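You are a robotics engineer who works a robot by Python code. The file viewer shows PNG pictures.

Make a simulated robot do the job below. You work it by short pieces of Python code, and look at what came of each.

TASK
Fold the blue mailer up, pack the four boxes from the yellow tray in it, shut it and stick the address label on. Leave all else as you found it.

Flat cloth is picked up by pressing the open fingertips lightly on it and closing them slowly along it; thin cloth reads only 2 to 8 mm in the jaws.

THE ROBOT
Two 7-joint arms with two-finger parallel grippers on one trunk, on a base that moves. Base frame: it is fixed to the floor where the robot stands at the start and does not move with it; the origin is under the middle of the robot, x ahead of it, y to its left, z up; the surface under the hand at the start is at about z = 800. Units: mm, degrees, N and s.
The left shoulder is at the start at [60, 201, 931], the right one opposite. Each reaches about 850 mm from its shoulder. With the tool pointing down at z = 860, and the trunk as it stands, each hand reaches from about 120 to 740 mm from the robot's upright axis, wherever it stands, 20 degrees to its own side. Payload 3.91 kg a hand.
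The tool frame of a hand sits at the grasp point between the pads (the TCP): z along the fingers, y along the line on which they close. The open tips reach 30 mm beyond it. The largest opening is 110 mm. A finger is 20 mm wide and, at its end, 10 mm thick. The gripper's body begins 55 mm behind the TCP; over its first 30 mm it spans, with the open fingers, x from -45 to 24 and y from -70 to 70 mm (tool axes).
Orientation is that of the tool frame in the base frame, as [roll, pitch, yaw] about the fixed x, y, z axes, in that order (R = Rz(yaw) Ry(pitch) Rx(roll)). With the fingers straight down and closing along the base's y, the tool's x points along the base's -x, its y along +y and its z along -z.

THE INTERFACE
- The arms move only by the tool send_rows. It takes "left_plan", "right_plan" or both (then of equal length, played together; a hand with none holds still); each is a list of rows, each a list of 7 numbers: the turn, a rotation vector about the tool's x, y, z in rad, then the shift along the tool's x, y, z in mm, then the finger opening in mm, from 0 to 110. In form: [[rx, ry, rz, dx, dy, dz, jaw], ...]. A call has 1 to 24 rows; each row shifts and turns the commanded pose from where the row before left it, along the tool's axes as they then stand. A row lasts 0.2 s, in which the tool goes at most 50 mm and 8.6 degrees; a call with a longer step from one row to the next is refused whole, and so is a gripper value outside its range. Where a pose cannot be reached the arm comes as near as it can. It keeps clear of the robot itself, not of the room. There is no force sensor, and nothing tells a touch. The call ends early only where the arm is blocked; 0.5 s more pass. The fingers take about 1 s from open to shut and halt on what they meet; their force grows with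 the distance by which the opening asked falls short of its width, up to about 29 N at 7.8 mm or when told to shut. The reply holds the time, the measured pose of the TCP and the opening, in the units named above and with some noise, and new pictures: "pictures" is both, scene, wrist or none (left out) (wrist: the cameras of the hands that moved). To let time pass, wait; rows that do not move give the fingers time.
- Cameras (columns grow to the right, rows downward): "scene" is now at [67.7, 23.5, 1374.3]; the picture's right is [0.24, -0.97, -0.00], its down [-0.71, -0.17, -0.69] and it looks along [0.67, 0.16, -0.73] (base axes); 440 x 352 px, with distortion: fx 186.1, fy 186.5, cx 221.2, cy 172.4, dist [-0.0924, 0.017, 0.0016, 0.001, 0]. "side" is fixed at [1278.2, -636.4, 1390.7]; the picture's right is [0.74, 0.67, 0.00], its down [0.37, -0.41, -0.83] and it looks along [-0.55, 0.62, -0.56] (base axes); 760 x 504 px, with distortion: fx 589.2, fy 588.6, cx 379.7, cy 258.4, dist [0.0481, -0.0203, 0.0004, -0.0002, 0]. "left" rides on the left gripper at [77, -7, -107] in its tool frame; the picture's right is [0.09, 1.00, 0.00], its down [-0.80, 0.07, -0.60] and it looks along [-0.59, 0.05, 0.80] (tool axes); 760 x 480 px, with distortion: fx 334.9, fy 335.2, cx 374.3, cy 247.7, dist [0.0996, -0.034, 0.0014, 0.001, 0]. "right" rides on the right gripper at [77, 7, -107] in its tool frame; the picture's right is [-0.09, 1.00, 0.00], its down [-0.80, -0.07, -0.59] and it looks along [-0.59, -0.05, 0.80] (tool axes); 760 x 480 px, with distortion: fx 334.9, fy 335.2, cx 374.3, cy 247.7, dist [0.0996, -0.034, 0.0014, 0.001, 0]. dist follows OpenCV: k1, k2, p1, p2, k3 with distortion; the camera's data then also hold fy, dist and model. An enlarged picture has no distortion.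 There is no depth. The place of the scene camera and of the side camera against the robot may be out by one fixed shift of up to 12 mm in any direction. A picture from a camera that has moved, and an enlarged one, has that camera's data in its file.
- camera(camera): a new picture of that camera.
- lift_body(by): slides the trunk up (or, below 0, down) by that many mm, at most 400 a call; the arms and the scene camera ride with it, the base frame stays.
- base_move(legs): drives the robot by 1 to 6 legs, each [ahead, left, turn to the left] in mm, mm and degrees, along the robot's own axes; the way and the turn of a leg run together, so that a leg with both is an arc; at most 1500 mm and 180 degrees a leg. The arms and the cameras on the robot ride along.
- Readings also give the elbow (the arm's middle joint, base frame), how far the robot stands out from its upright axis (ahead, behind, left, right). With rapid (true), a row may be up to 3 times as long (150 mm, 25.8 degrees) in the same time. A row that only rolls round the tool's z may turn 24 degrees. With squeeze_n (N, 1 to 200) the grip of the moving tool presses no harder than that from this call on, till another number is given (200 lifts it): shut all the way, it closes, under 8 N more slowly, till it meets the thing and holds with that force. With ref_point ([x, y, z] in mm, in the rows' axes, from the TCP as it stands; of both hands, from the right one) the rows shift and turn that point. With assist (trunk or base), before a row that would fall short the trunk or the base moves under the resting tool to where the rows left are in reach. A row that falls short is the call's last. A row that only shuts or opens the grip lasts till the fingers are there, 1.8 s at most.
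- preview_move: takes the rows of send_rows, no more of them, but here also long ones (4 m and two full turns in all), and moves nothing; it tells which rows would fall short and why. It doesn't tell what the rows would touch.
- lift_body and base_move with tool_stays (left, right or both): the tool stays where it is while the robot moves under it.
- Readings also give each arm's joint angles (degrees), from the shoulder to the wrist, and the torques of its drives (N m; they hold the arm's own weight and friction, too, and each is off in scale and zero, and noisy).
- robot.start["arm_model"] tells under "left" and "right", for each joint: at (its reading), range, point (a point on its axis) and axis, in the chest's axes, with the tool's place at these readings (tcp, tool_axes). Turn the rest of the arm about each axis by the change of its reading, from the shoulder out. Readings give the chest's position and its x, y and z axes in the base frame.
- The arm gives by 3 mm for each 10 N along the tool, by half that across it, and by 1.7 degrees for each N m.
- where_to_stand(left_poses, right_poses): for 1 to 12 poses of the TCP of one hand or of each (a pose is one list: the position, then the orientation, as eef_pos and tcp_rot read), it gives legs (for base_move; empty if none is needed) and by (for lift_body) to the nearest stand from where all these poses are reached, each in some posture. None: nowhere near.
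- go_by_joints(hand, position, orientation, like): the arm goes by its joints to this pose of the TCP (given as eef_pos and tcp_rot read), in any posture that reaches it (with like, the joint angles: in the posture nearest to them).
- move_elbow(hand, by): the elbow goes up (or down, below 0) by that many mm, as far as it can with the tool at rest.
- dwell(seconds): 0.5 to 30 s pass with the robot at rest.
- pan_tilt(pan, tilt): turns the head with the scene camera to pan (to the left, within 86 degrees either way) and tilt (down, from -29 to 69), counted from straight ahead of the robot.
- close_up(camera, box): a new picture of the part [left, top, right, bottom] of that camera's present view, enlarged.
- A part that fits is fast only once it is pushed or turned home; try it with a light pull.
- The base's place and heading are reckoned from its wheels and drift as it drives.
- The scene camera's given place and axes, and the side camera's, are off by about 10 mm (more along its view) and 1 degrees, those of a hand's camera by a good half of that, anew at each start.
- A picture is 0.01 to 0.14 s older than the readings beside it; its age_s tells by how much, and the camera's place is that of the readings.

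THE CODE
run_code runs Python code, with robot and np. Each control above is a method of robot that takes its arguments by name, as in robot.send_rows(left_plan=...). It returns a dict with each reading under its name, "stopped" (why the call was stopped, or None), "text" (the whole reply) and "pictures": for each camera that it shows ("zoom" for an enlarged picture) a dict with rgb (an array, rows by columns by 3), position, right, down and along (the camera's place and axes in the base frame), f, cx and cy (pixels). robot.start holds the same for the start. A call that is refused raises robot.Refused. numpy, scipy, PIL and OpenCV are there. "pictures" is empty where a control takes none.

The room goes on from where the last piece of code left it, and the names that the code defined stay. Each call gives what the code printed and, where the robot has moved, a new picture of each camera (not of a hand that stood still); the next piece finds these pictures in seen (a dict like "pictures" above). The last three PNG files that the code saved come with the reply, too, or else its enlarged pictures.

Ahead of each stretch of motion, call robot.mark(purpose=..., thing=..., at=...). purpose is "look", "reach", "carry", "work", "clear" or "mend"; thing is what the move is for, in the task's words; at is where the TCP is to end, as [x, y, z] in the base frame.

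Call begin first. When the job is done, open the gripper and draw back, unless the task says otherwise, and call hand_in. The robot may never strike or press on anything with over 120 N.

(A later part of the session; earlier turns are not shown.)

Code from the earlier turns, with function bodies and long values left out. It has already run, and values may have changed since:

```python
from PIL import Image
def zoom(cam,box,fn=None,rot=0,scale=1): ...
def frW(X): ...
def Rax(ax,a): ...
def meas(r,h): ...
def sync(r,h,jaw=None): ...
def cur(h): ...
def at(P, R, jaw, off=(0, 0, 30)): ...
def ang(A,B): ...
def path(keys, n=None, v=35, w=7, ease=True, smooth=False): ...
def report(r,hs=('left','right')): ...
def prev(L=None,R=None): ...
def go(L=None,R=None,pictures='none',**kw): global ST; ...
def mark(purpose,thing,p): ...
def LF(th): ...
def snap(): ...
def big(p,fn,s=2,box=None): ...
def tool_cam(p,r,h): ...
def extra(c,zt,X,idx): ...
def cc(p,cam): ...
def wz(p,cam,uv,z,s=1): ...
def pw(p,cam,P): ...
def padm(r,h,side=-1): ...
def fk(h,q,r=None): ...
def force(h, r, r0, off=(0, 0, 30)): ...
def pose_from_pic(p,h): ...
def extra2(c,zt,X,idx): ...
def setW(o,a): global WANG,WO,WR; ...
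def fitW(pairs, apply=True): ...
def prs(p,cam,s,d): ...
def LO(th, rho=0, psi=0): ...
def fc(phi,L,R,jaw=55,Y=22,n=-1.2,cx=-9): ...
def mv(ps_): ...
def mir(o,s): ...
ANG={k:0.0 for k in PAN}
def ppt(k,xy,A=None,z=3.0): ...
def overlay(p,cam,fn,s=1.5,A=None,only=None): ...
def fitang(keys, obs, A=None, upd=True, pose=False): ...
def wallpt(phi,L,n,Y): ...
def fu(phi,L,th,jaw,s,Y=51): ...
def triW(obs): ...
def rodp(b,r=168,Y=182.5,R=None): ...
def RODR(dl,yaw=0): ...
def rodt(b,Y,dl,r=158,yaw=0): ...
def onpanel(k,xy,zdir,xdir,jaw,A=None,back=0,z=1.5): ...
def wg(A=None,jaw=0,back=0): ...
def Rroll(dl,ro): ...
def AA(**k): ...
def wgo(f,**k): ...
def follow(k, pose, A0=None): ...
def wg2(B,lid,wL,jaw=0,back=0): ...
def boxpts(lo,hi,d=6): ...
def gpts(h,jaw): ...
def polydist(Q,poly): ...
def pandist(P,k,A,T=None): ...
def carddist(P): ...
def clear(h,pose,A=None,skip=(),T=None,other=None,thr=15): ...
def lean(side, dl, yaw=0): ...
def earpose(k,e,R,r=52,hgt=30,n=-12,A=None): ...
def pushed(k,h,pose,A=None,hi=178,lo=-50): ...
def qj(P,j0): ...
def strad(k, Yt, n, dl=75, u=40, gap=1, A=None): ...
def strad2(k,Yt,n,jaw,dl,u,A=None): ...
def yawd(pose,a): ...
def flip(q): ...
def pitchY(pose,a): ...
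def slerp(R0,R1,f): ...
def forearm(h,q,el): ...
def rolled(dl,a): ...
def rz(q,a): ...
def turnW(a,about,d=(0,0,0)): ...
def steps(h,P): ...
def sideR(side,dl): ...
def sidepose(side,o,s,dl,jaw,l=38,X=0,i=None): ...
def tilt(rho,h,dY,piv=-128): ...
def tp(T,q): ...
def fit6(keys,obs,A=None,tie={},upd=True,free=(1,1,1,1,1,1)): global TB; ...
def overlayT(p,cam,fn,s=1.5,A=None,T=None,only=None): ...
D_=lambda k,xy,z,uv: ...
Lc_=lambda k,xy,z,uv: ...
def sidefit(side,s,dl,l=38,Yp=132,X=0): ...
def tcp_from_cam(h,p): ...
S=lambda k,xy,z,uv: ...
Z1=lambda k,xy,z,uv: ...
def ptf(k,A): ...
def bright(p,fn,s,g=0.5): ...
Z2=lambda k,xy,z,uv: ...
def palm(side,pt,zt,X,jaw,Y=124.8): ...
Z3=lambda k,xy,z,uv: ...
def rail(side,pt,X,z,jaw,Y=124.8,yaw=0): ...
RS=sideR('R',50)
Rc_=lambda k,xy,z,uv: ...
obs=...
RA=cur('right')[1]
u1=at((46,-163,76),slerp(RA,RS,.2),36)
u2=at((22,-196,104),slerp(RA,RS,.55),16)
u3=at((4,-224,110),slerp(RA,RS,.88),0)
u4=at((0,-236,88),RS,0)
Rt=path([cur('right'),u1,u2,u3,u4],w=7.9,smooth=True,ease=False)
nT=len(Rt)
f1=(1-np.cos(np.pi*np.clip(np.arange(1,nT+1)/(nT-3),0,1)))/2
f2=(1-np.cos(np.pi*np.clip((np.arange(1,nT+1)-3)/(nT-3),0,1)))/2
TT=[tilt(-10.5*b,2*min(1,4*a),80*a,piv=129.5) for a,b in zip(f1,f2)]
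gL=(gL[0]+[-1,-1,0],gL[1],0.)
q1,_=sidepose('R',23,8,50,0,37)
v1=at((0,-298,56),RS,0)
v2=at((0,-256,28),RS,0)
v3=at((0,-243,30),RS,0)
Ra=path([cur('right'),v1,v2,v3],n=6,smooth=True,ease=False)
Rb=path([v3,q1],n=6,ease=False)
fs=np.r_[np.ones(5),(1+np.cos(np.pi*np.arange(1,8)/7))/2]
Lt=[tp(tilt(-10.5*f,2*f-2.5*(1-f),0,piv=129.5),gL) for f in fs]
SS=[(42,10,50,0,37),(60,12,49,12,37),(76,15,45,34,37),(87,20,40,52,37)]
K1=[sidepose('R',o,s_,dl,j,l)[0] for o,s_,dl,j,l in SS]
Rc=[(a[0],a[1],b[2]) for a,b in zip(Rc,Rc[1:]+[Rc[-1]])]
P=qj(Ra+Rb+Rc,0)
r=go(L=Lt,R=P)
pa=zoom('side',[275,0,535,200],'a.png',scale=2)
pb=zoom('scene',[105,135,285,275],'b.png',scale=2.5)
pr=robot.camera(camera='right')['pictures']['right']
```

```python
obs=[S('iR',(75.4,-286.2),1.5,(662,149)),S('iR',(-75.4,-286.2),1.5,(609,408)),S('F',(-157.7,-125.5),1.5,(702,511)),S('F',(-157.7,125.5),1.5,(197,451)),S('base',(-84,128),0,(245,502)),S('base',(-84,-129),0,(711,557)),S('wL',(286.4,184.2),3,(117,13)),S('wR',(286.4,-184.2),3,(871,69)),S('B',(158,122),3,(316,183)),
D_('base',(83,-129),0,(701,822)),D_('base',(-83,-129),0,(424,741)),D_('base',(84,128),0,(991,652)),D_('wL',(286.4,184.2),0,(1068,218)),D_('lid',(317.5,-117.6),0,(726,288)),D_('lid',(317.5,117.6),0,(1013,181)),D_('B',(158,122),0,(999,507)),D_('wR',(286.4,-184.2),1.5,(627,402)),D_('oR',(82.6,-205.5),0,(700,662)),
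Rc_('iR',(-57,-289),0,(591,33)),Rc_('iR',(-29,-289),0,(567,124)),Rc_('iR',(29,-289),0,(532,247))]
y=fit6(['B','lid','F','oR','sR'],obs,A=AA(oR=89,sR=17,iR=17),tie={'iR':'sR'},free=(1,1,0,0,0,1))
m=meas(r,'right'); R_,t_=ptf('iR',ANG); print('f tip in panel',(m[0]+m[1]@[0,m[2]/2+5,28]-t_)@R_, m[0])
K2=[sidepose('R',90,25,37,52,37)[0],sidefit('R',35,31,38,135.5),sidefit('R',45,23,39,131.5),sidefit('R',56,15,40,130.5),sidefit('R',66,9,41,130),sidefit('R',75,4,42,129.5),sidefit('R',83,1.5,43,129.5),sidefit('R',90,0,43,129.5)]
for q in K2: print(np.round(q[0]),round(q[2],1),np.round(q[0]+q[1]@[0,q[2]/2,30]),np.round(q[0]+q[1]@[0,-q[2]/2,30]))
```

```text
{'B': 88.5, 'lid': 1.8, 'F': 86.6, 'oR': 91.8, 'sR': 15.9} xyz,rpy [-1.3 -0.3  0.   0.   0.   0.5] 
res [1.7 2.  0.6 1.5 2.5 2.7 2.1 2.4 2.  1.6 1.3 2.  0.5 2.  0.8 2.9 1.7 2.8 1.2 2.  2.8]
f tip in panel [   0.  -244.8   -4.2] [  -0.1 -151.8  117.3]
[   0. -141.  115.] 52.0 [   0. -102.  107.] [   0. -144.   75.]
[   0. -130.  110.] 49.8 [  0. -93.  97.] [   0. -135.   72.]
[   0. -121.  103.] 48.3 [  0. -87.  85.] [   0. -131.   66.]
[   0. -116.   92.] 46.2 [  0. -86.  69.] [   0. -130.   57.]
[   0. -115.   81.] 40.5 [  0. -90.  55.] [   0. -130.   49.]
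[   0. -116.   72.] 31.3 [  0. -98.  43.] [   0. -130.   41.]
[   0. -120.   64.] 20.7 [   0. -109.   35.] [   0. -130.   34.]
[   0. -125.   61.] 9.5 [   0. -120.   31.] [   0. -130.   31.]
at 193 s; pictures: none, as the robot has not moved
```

```python
K2=[sidepose('R',90,25,37,52,35)[0],sidefit('R',35,31,36,136),sidefit('R',45,23,37,132),sidefit('R',56,15,38,131),sidefit('R',64,10,39,130.5),sidefit('R',71,6,39,130)]
P=qj(path([cur('right')]+K2,n=12,smooth=True),52)
print([round(q[2]) for q in P],steps('right',P)); prev(R=P)
mark('work','right side wall of the blue mailer',P[-1][0])
r=go(R=P)
pb=zoom('scene',[125,155,265,265],'b.png',scale=2.5)
```

```text
[52, 52, 52, 48, 48, 48, 48, 48, 44, 44, 37, 37] (np.float64(3.2), np.float64(8.4))
preview 12 every row is in reach
left tcp [ 10.2 124.5  42.2] err [1.1 2.1 3. ] rot err [ 0.2 -0.4  0.1] jaw 9.1 q [-12  12 -14 121 -26  37   9] tau [-2.9 -5.2  1.8 -3.2  0.3  0.1  0.1]
right tcp [   0.4 -114.8   79.2] err [0.4 1.2 1.1] rot err [-0.2 -0.4  0. ] jaw 36.1 q [-28  28  11 108 -21  55  59] tau [-2.6 -6.9  1.4 -5.2 -0.1 -0.1  0.2]
t 195.6 chest z 930.7 stopped None
at 196 s; pictures: scene, right, side, b.png
```

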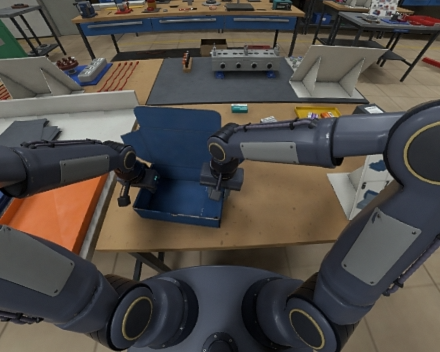

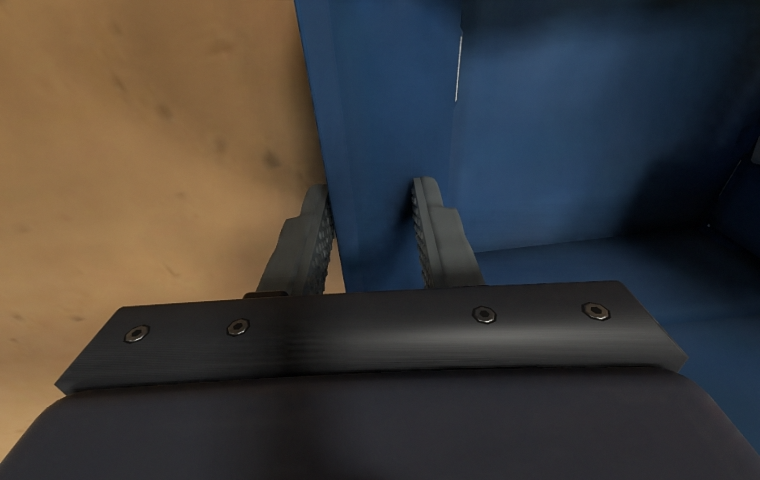

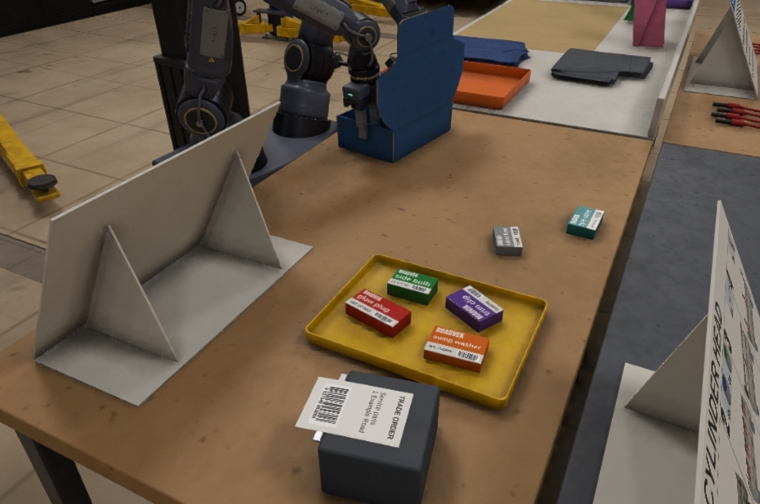

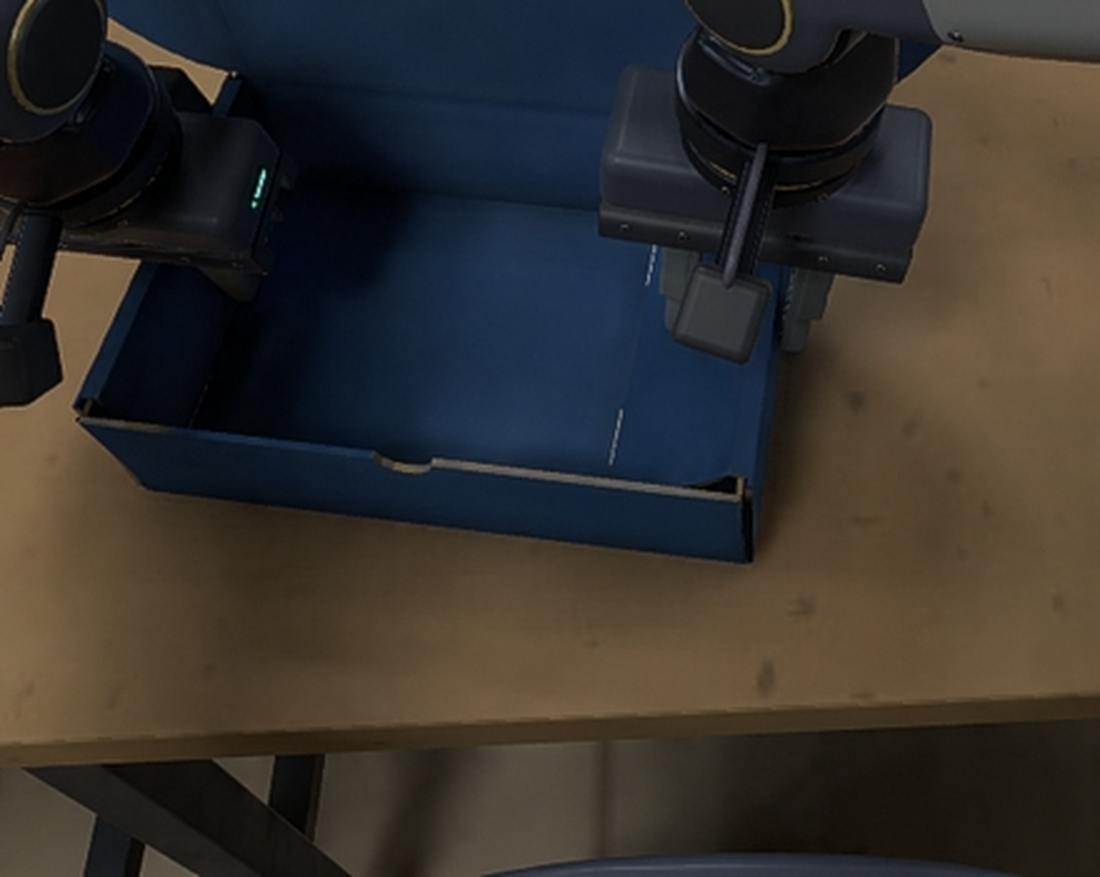

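```python
def pit(q,a,dz=0):
    p,R,j=q; t=p+30*R[:,2]; return at(t+[0,0,dz],Rax((0,1,0),-a)@R,j)
K3=[pit(sidefit('R',77,3,39,129.5),9,1.5),pit(sidefit('R',84,1,38,129.5),18,3),pit(at((0,-124.6,38),sideR('R',0),9.5),26,4)]
Pa=path([cur('right')]+K3,n=7,smooth=True,ease=False)
Pa=[(a[0],a[1],b[2]) for a,b in zip(Pa,Pa[1:]+[(0,0,6.5)])]; Pa+=[Pa[-1]]
e=Pa[-1]; zr=(e[0]+e[1]@[24,0,-55])[2]; print(zr)
Pb=path([e,(e[0]+[0,0,70-zr],e[1],e[2])],n=7); 
P=qj(Pa,37); j=P[-1][2]; P+=[(q[0],q[1],j) for q in Pb]; P+=[P[-1]]
print([round(q[2],1) for q in P],steps('right',P),clear('right',P[-1],AA(oR=90,sR=90,iR=90),thr=20)); prev(R=P)
```

```text
107.87658641249133
[29.4, 25.5, 21.6, 17.7, 13.7, 9.5, 9.5, 9.5, 9.5, 9.5, 9.5, 9.5, 9.5, 9.5, 9.5, 9.5] (np.float64(3.8), np.float64(6.6)) [(-1.1, 'f+', 'eFR'), (-1.0, 'f+', 'base'), (-0.3, 'f+', 'table'), (-0.3, 'f-', 'table'), (-0.2, 'body', 'eFR'), (-0.2, 'f-', 'oR'), (-0.1, 'f-', 'base'), (0.0, 'body', 'sR'), (-0.0, 'f-', 'sR'), (0.1, 'f+', 'iR'), (0.2, 'f+', 'sR'), (1.5, 'f+', 'eBR'), (1.6, 'body', 'iR'), (1.9, 'body', 'oR'), (5.4, 'f-', 'eFR'), (6.3, 'f-', 'iR'), (6.7, 'f+', 'oR')]
preview 16 every row is in reach
at 196 s; pictures: scene, side
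```

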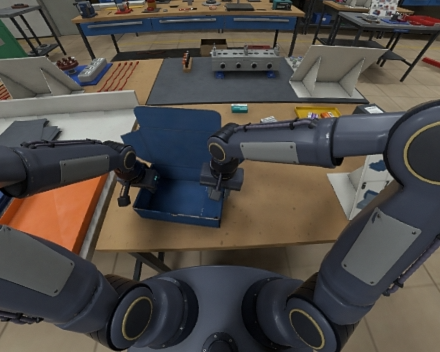

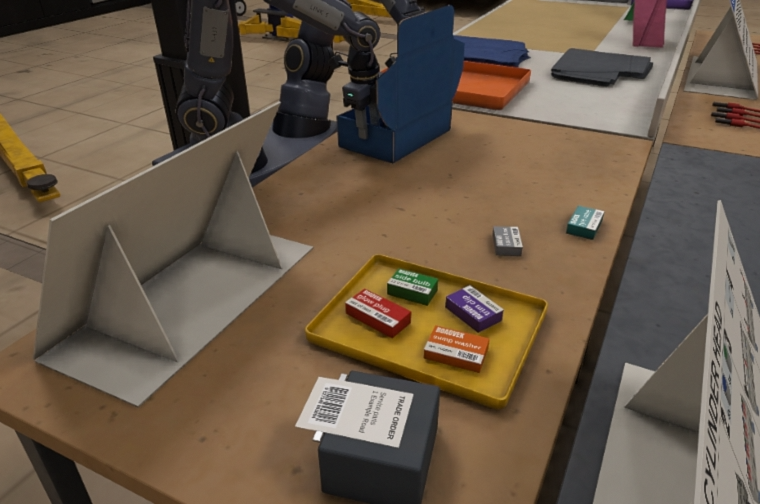

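```python
P=qj(Pa,37); P[-2]=(P[-2][0],P[-2][1],6.2); P[-1]=P[-2]
mark('work','right side wall of the blue mailer',Pb[-1][0])
r=go(R=P)
if r['right_gripper_width']<11.5 and not r['stopped']:
    P=[(q[0],q[1],6.2) for q in Pb]; P+=[P[-1]]
    r=go(R=P)
    m=meas(r,'right'); print('rail',m[0]+m[1]@[24,0,-55],'tip',m[0]+m[1]@[0,0,30])
print([l for l in r['text'].split('\n') if not l.startswith(('left','right','chest','head','robot','stands','trunk'))])
z3=zoom('right',[270,60,450,290],scale=1.8); bright(z3,'a.png',1.8,0.5)
pb=zoom('scene',[125,155,265,265],scale=2.5); bright(pb,'b.png',2.5,0.6)
```

```text
left tcp [  9.6 125.6  42.6] err [0.5 3.2 3.4] rot err [ 0.2 -0.4  0.1] jaw 9.1 q [-12  12 -14 121 -26  37   9] tau [-2.8 -5.5  1.7 -2.6  0.3  0.2  0.1]
right tcp [ -13.3 -118.9   74. ] err [-0.1  5.7  5. ] rot err [ 1.3 -0.3 -0.1] jaw 19.5 q [-50  24   0 123 -52  45  95] tau [ 0.9 -1.9 -0.6  0.3  0.4  1.5 -0.2]
t 197.2 chest z 931.9 stopped None
['time: 197.2']
at 197 s; pictures: scene, right, side, a.png, b.png
```

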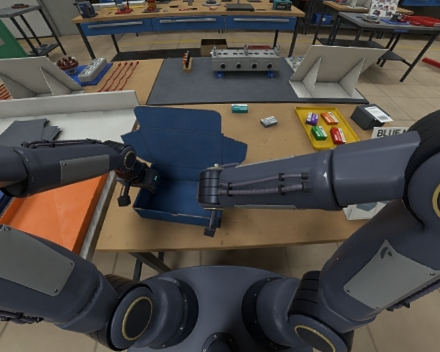

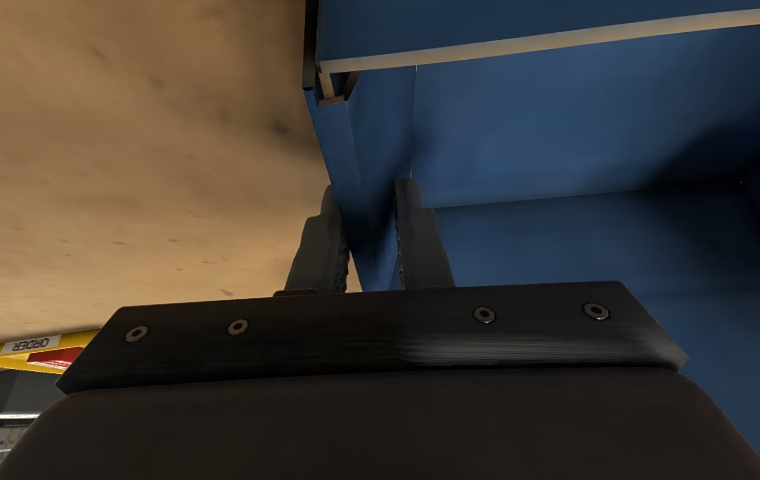

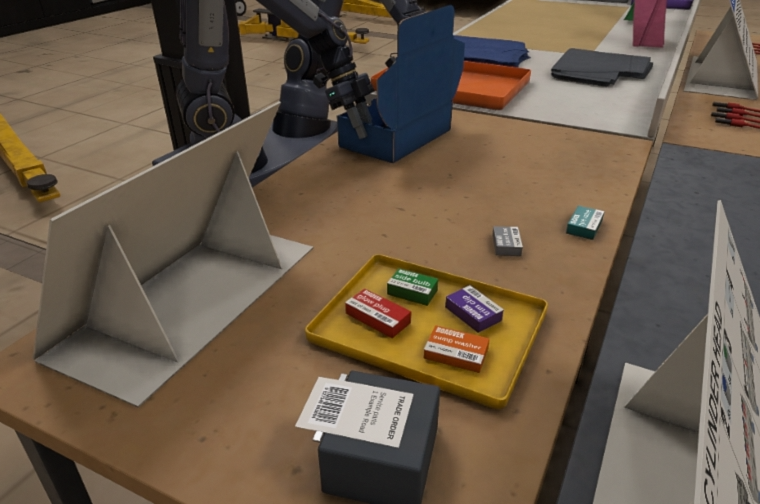

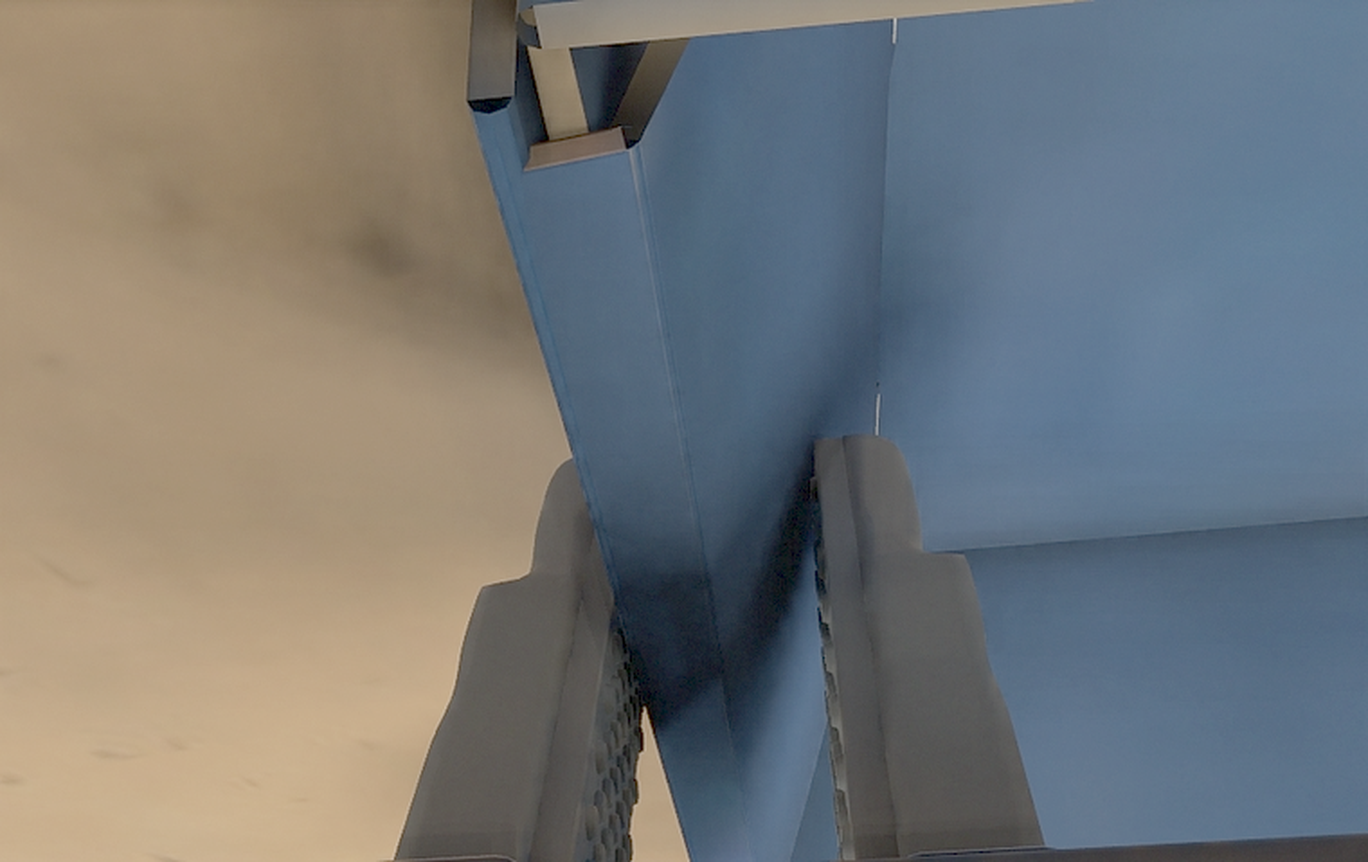

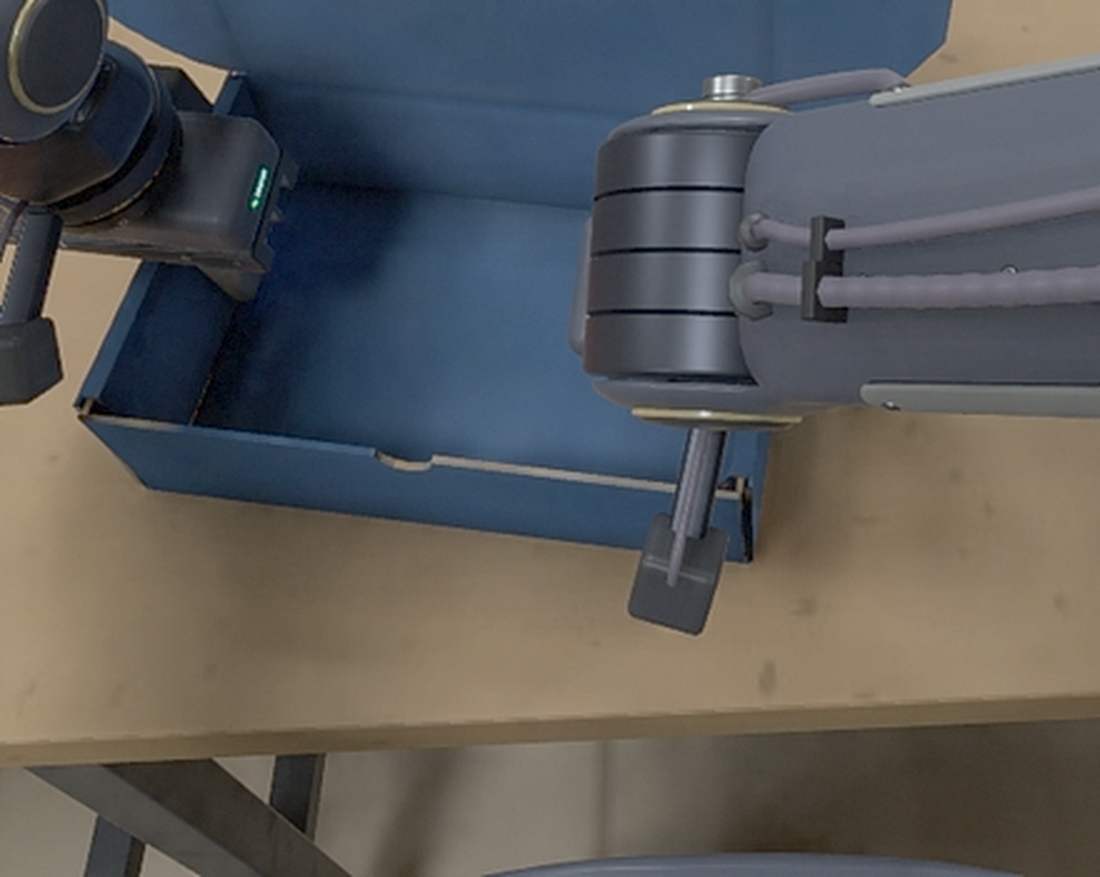

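```python
pr=robot.camera(camera='right')['pictures']['right']; pp,Rp=tcp_from_cam('right',pr); print(pp,cur('right')[0])
z3=zoom('right',[270,40,450,290],scale=1.8); bright(z3,'a.png',1.8,0.5)
pa=zoom('side',[325,85,415,170],'b.png',scale=1.8)
pl=robot.camera(camera='left')['pictures']['left']; bright(pl,'c.png',1.5,0.6)
```

```text
[ -14.4 -119.3   73.5] [ -13.2 -124.6   69. ]
at 197 s; pictures: a.png, b.png, c.png
```

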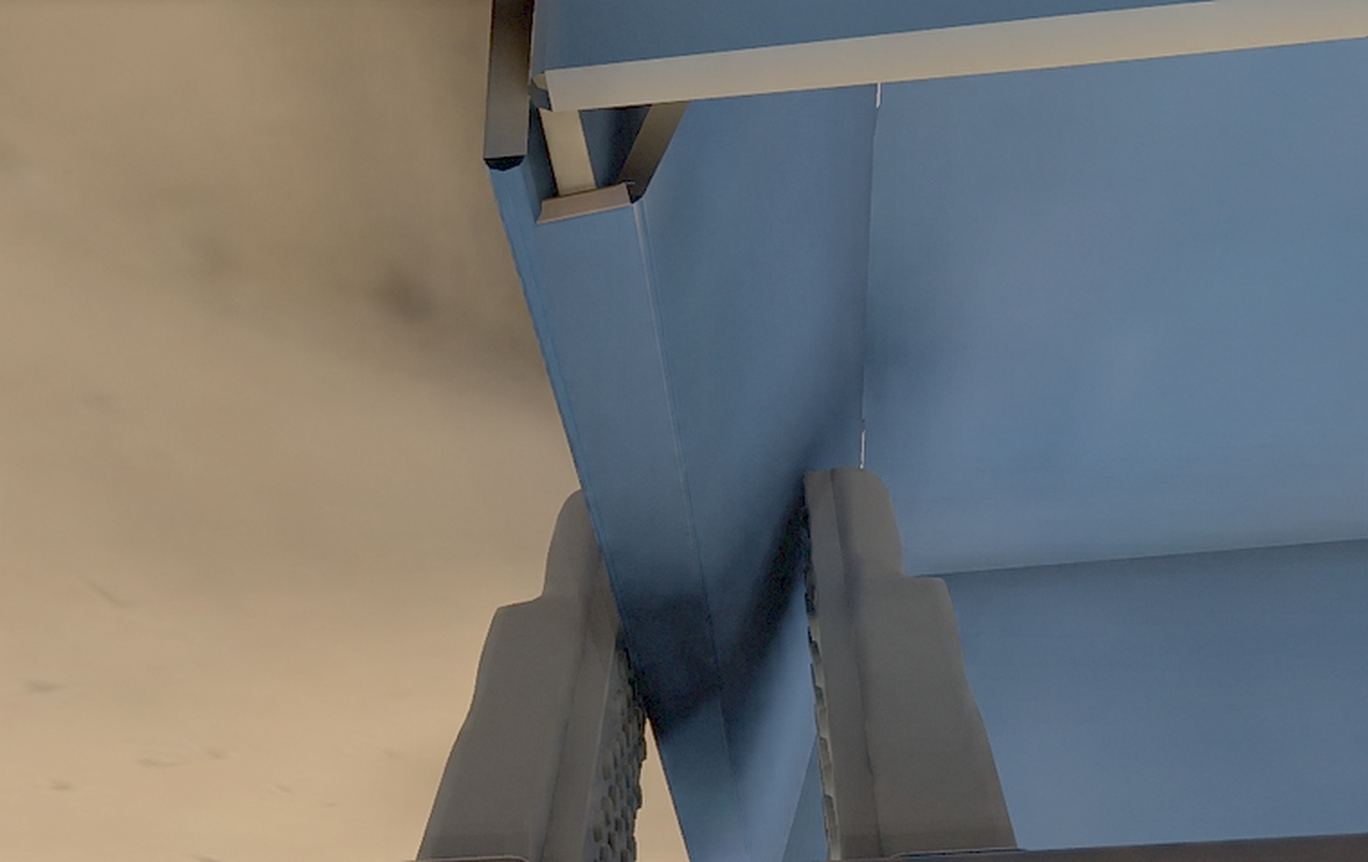

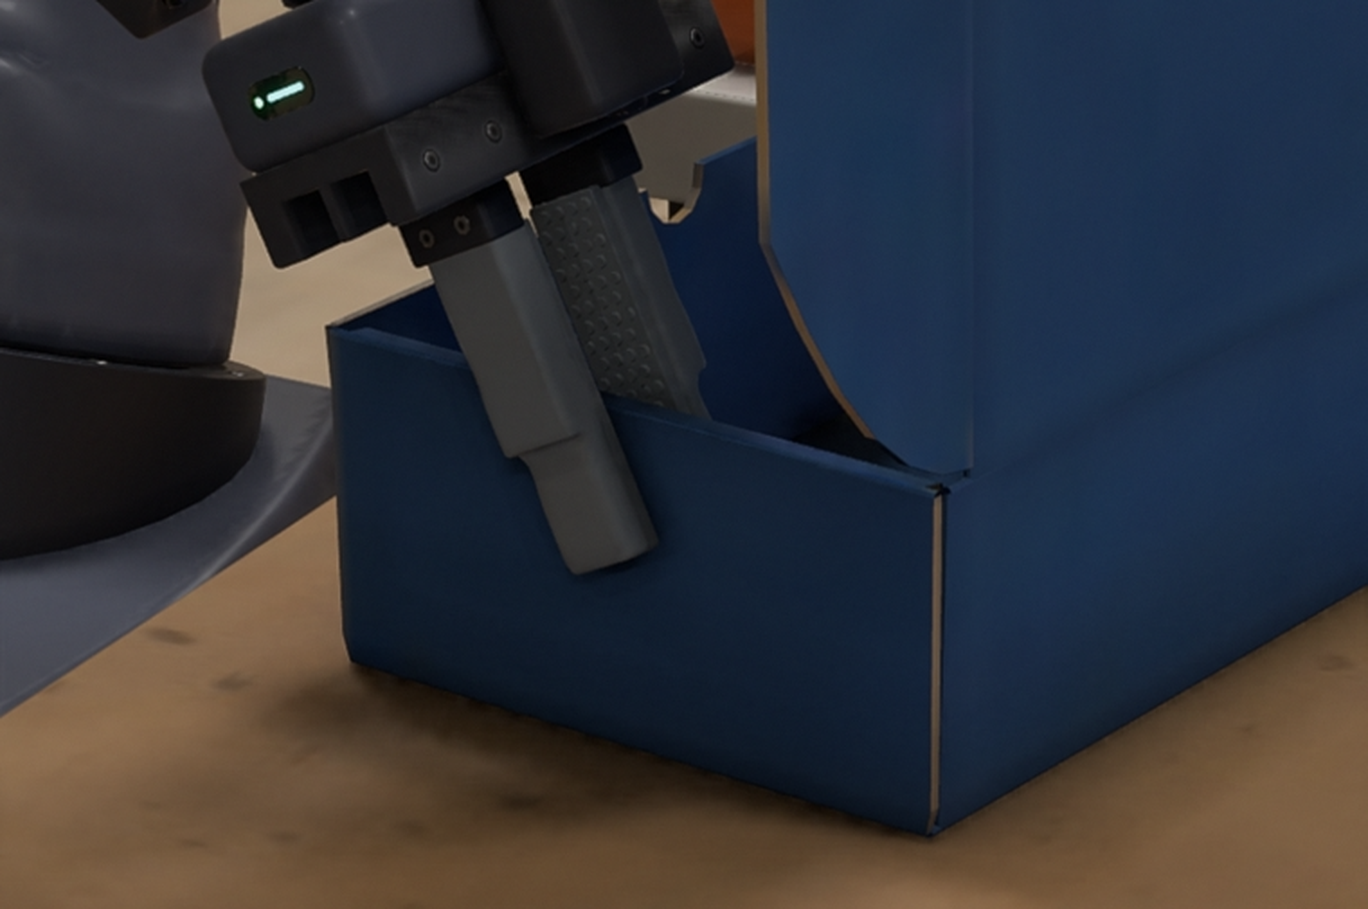

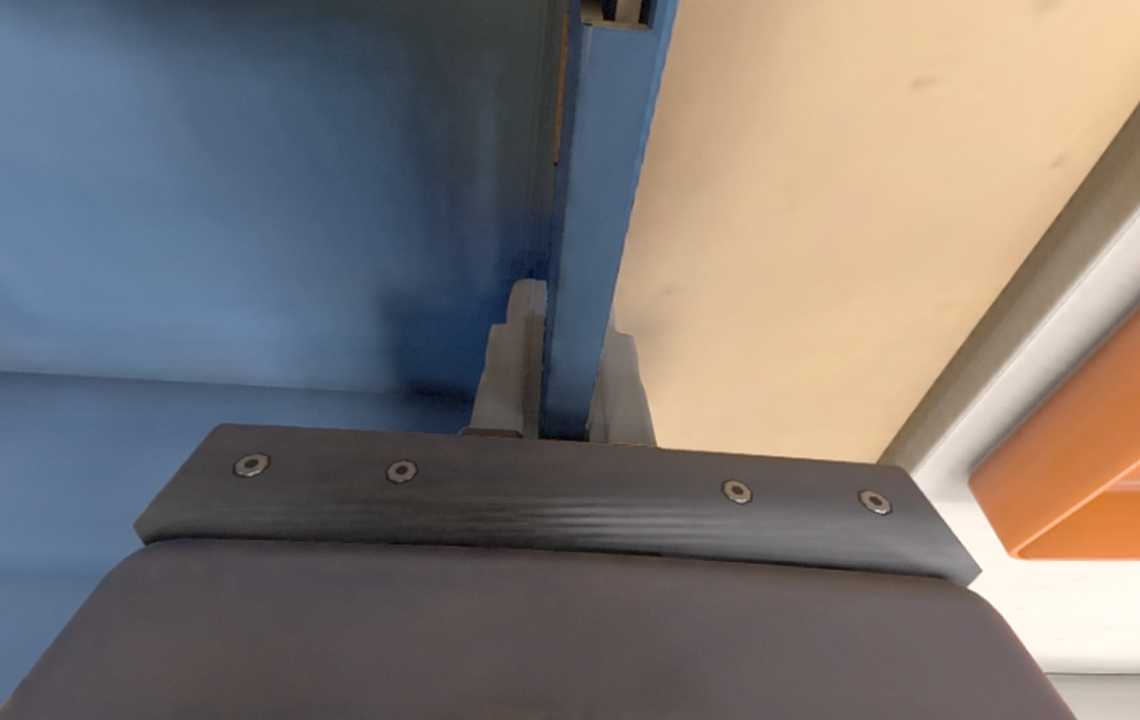

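```python
Z3=lambda k,xy,z,uv:(z3,'right',1.8,k,xy,z,uv); D8=lambda k,xy,z,uv:(pa,'side',1.8,k,xy,z,uv)
obs=[Z3('oR',(-82.6,-205.5),0,(485,159)),Z3('oR',(-82.6,-205.5),3,(525,157)),Z3('sR',(-78.5,-212),0,(632,203)),Z3('F',(-157.7,-125.5),0,(545,71)),Z3('iR',(-29,-288),0,(878,108)),Z3('iR',(29,-288),0,(863,430)),
D8('base',(83,-129),0,(934,834)),D8('base',(-83,-129),0,(350,660)),D8('oR',(82.6,-205.5),0,(934,495)),D8('oR',(-82.6,-205.5),0,(329,328))]
y=fit6(['F','oR','sR','iR'],obs,A=AA(oR=90,sR=82,iR=80),free=(1,1,0,0,0,1),upd=False)
for s_,i_ in ((82,80),(90,72),(75,87)): print(ppt('iR',[(0,-289),(0,-286.2),(0,-212)],AA(oR=90,sR=s_,iR=i_),3))
overlayT(z3,'right','a.png',1.8,A=AA(oR=90,sR=82,iR=80,eFR=92,eBR=92),T=(Rax((0,0,1),y[5]),y[:3]))
```

```text
{'F': 88.5, 'oR': 89.7, 'sR': 105.8, 'iR': 56.0} xyz,rpy [-0.3  3.1  0.   0.   0.  -0.5] 
res [2.6 4.  0.6 0.1 1.5 4.8 2.6 1.1 1.7 2. ]
[[   0.   -99.2    6.2]
 [   0.  -100.1    8.9]
 [   0.  -123.    79.4]]
[[   0.   -99.1    5.3]
 [   0.  -100.     8. ]
 [   0.  -122.9   78.5]]
[[   0.   -99.4    7. ]
 [   0.  -100.2    9.7]
 [   0.  -123.1   80.2]]
at 197 s; pictures: a.png
```

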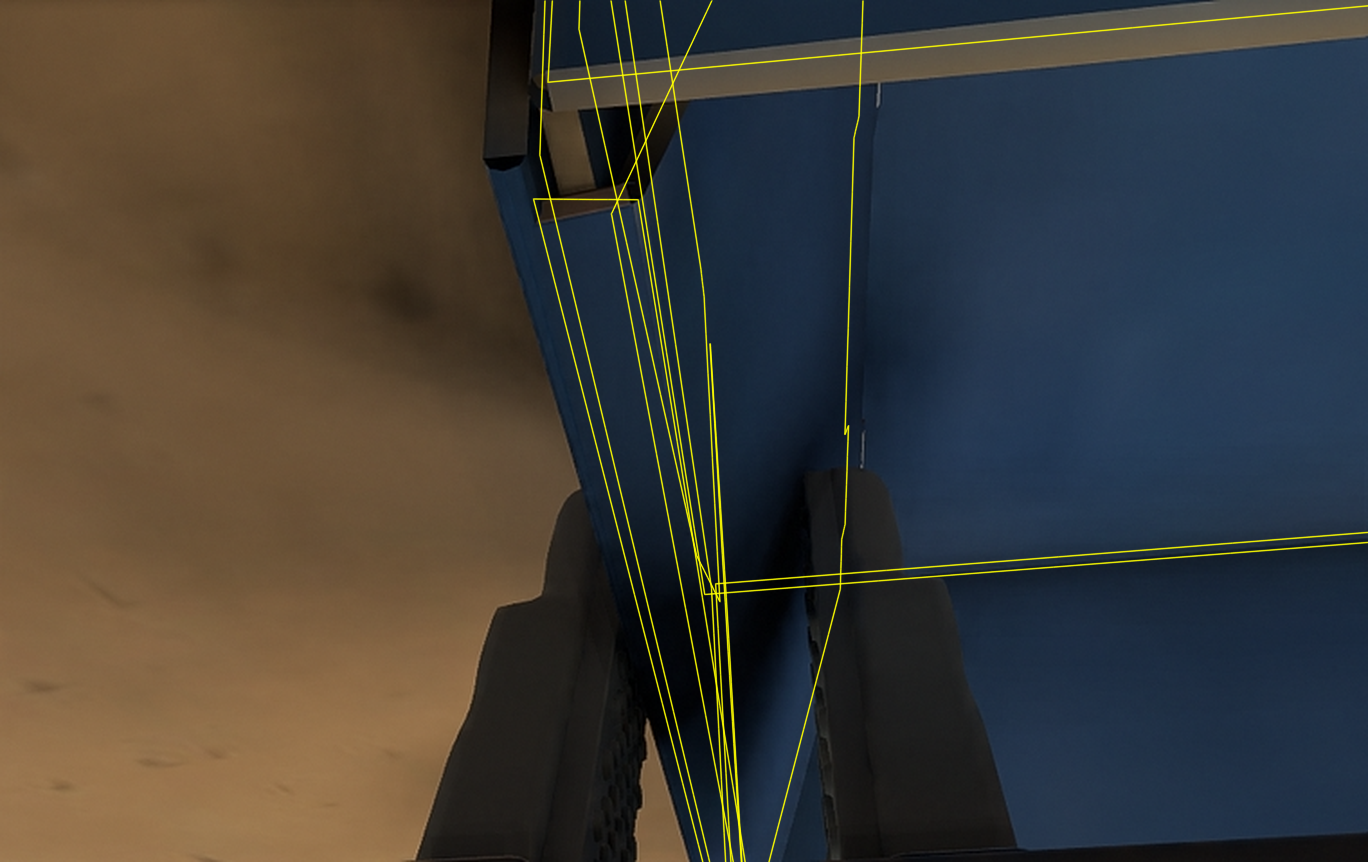

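```python
p,R,j=cur('right')
def rp(Y,z,j): return (np.array([p[0],Y,z]),R,float(j))
P=[rp(-118.5,73,27),rp(-116,75,27),rp(-115.5,75,27),rp(-115.5,75.3,22),rp(-118,75.7,17),rp(-120.5,76.1,12),rp(-123,76.5,8),rp(-124.2,77,4.5),rp(-124.2,77,4.5),rp(-124.2,77,4.5)]
mark('mend','right side wall of the blue mailer',P[-1][0])
r=go(R=P)
print([l for l in r['text'].split('\n') if not l.startswith(('left','right','chest','head','robot','stands','trunk'))])
z3=zoom('right',[270,40,450,290],scale=1.8); bright(z3,'a.png',1.8,0.5)
```

```text
left tcp [  9.2 124.1  42. ] err [0.  1.7 2.8] rot err [-0.  -0.5  0.4] jaw 9.1 q [-12  12 -14 121 -26  37   9] tau [-2.6 -5.6  1.2 -3.2 -0.2  0.1  0. ]
right tcp [ -11.9 -122.9   76.1] err [ 1.2  1.3 -0.9] rot err [ 0.9 -0.2  0.1] jaw 15.8 q [-50  24   1 122 -51  46  93] tau [-1.  -5.5  0.2 -3.6 -0.5  1.1 -0.2]
t 200.1 chest z 931.9 stopped None
['time: 200.1']
at 200 s; pictures: scene, right, side, a.png
```

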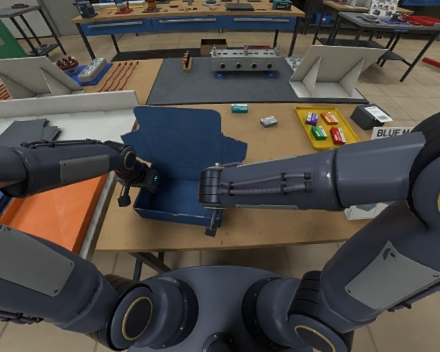

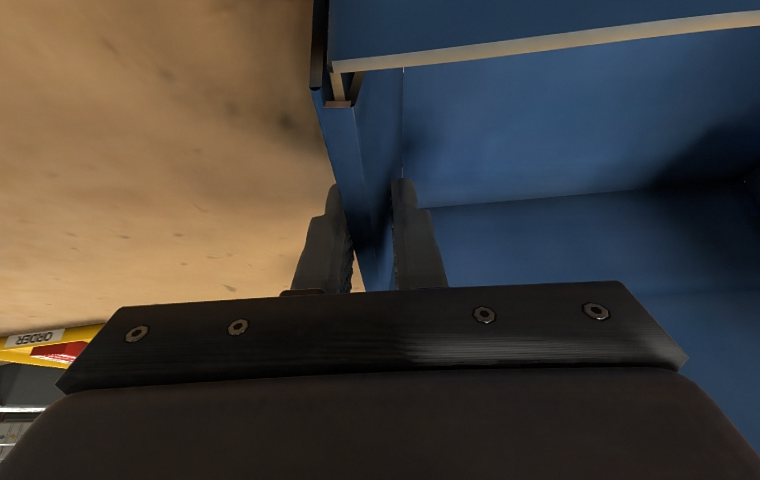

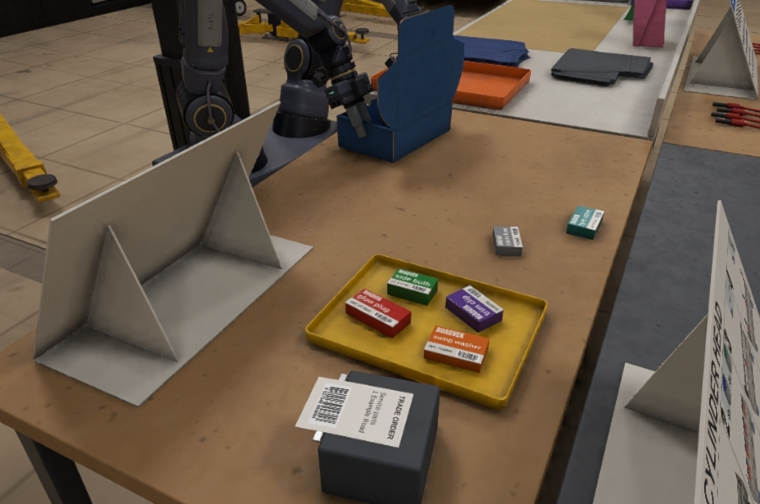

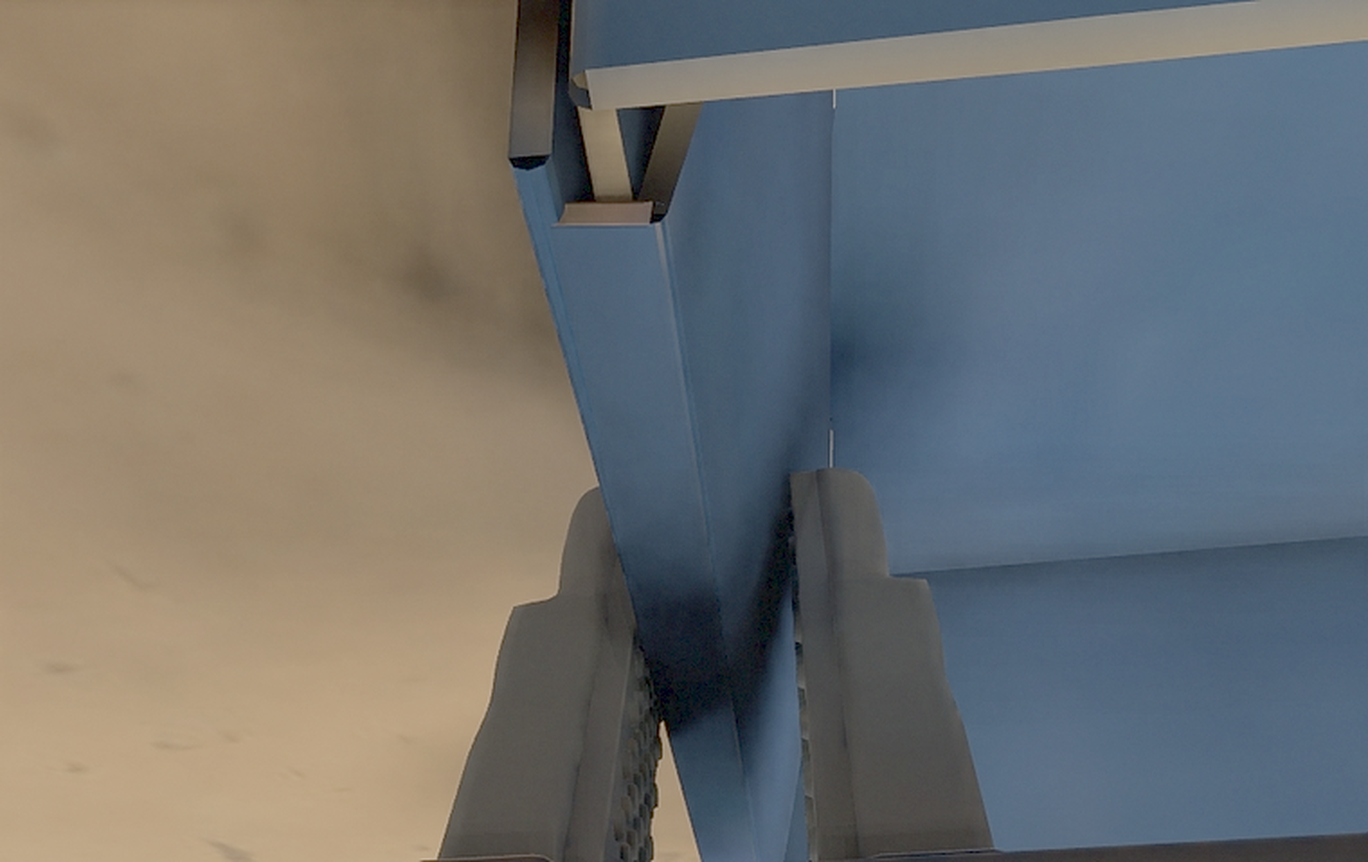

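```python
P=[rp(-121,76,26),rp(-118,72,26),rp(-116,64,30),rp(-114.5,56,30),rp(-114,50,30),rp(-114,49,30),rp(-114,49,24),rp(-117,49.3,18),rp(-120,49.6,12),rp(-123,50,6),rp(-124,50.4,0),rp(-124,50.4,0),rp(-124,50.4,0)]
mark('mend','right side wall of the blue mailer',P[-1][0])
r=go(R=P)
print([l for l in r['text'].split('\n') if not l.startswith(('left','right','chest','head','robot','stands','trunk'))])
z3=zoom('right',[270,60,450,290],scale=1.8); bright(z3,'a.png',1.8,0.5)
```

```text
left tcp [  9.4 125.2  41.5] err [0.2 2.8 2.3] rot err [ 0.3 -0.5  0.3] jaw 9.1 q [-12  12 -14 121 -26  37   9] tau [-3.2 -5.4  2.  -2.7  0.3 -0.1  0. ]
right tcp [ -13.2 -124.    50.4] err [-0.1 -0.   0. ] rot err [-0.4 -0.4  0.1] jaw 9.0 q [-49  28   0 124 -57  43  99] tau [-2.6 -5.7  1.9 -4.6 -0.1 -0.1 -0. ]
t 203.3 chest z 931.7 stopped None
['time: 203.3']
at 203 s; pictures: scene, right, side, a.png
```

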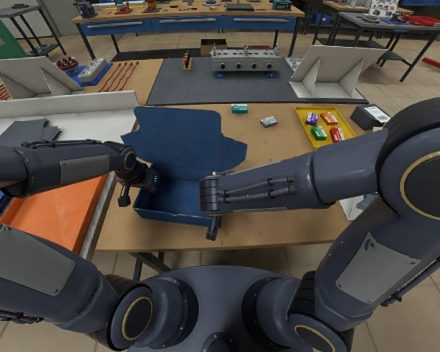

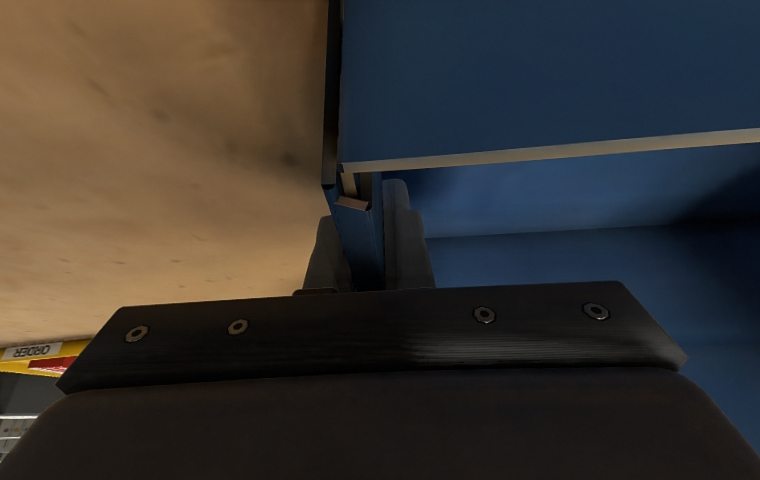

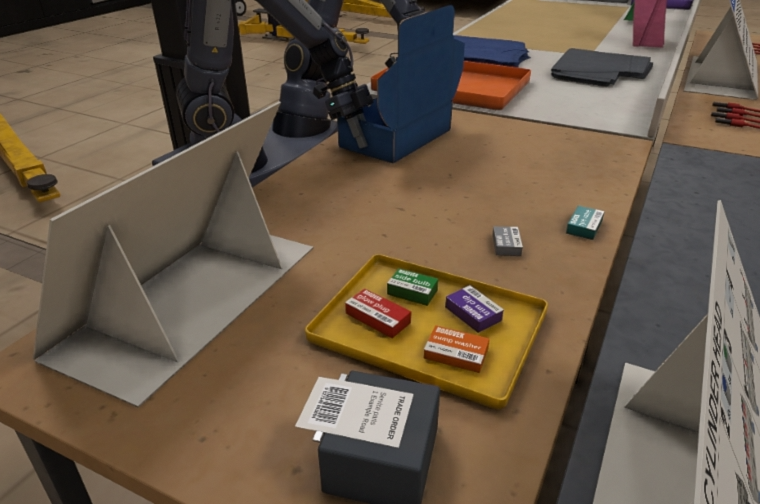

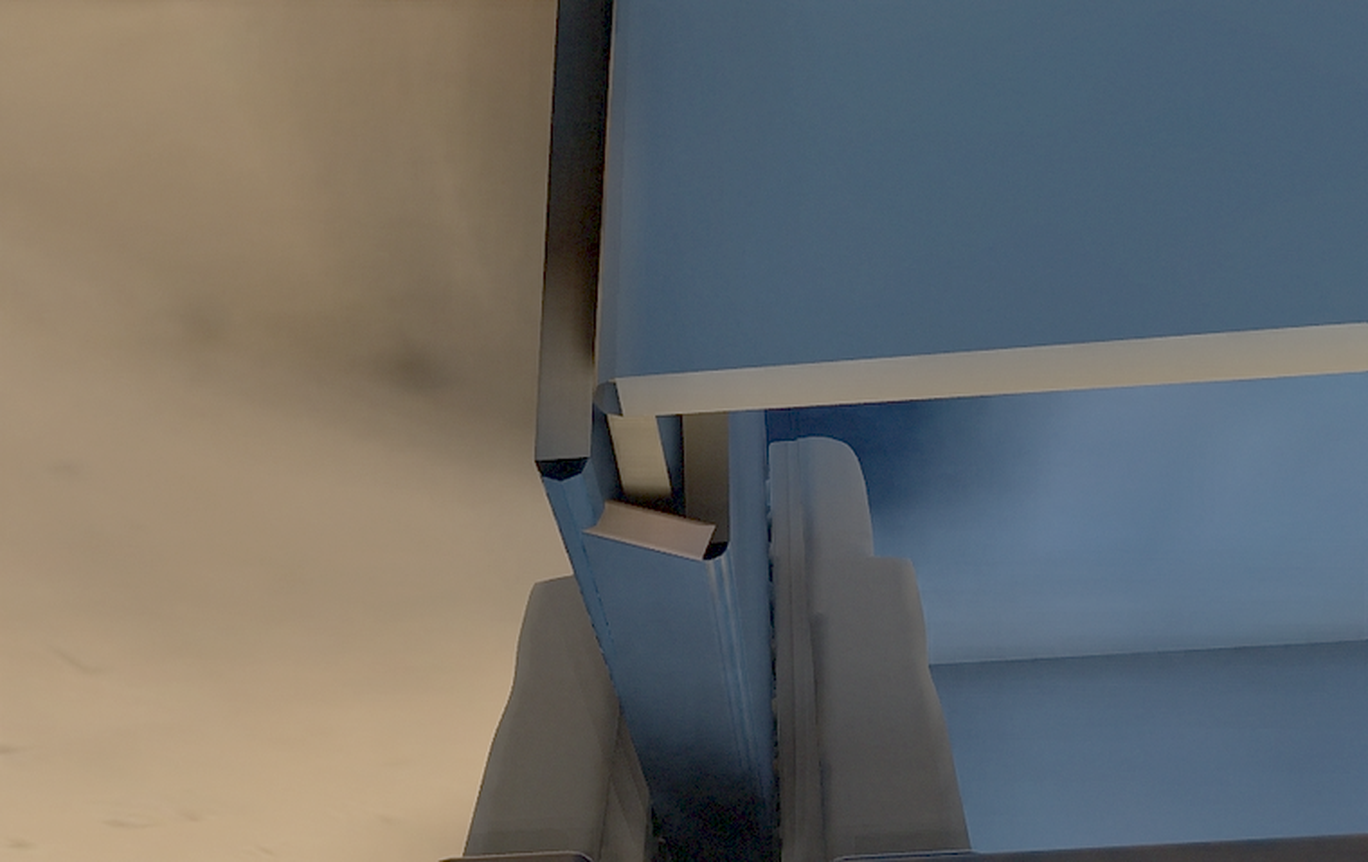

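```python
P=snap()
Image.fromarray(P['side']['rgb']).resize((1520,1008),Image.LANCZOS).save('a.png')
Image.fromarray(P['scene']['rgb']).resize((1100,880),Image.LANCZOS).save('b.png')
Image.fromarray(P['right']['rgb']).resize((1140,720),Image.LANCZOS).save('c.png')
report(r)
```

```text
left tcp [  9.4 125.2  41.5] err [0.2 2.8 2.3] rot err [ 0.3 -0.5  0.3] jaw 9.1 q [-12  12 -14 121 -26  37   9] tau [-3.2 -5.4  2.  -2.7  0.3 -0.1  0. ]
right tcp [ -13.2 -124.    50.4] err [-0.1 -0.   0. ] rot err [-0.4 -0.4  0.1] jaw 9.0 q [-49  28   0 124 -57  43  99] tau [-2.6 -5.7  1.9 -4.6 -0.1 -0.1 -0. ]
t 203.3 chest z 931.7 stopped None
at 203 s; pictures: a.png, b.png, c.png
```

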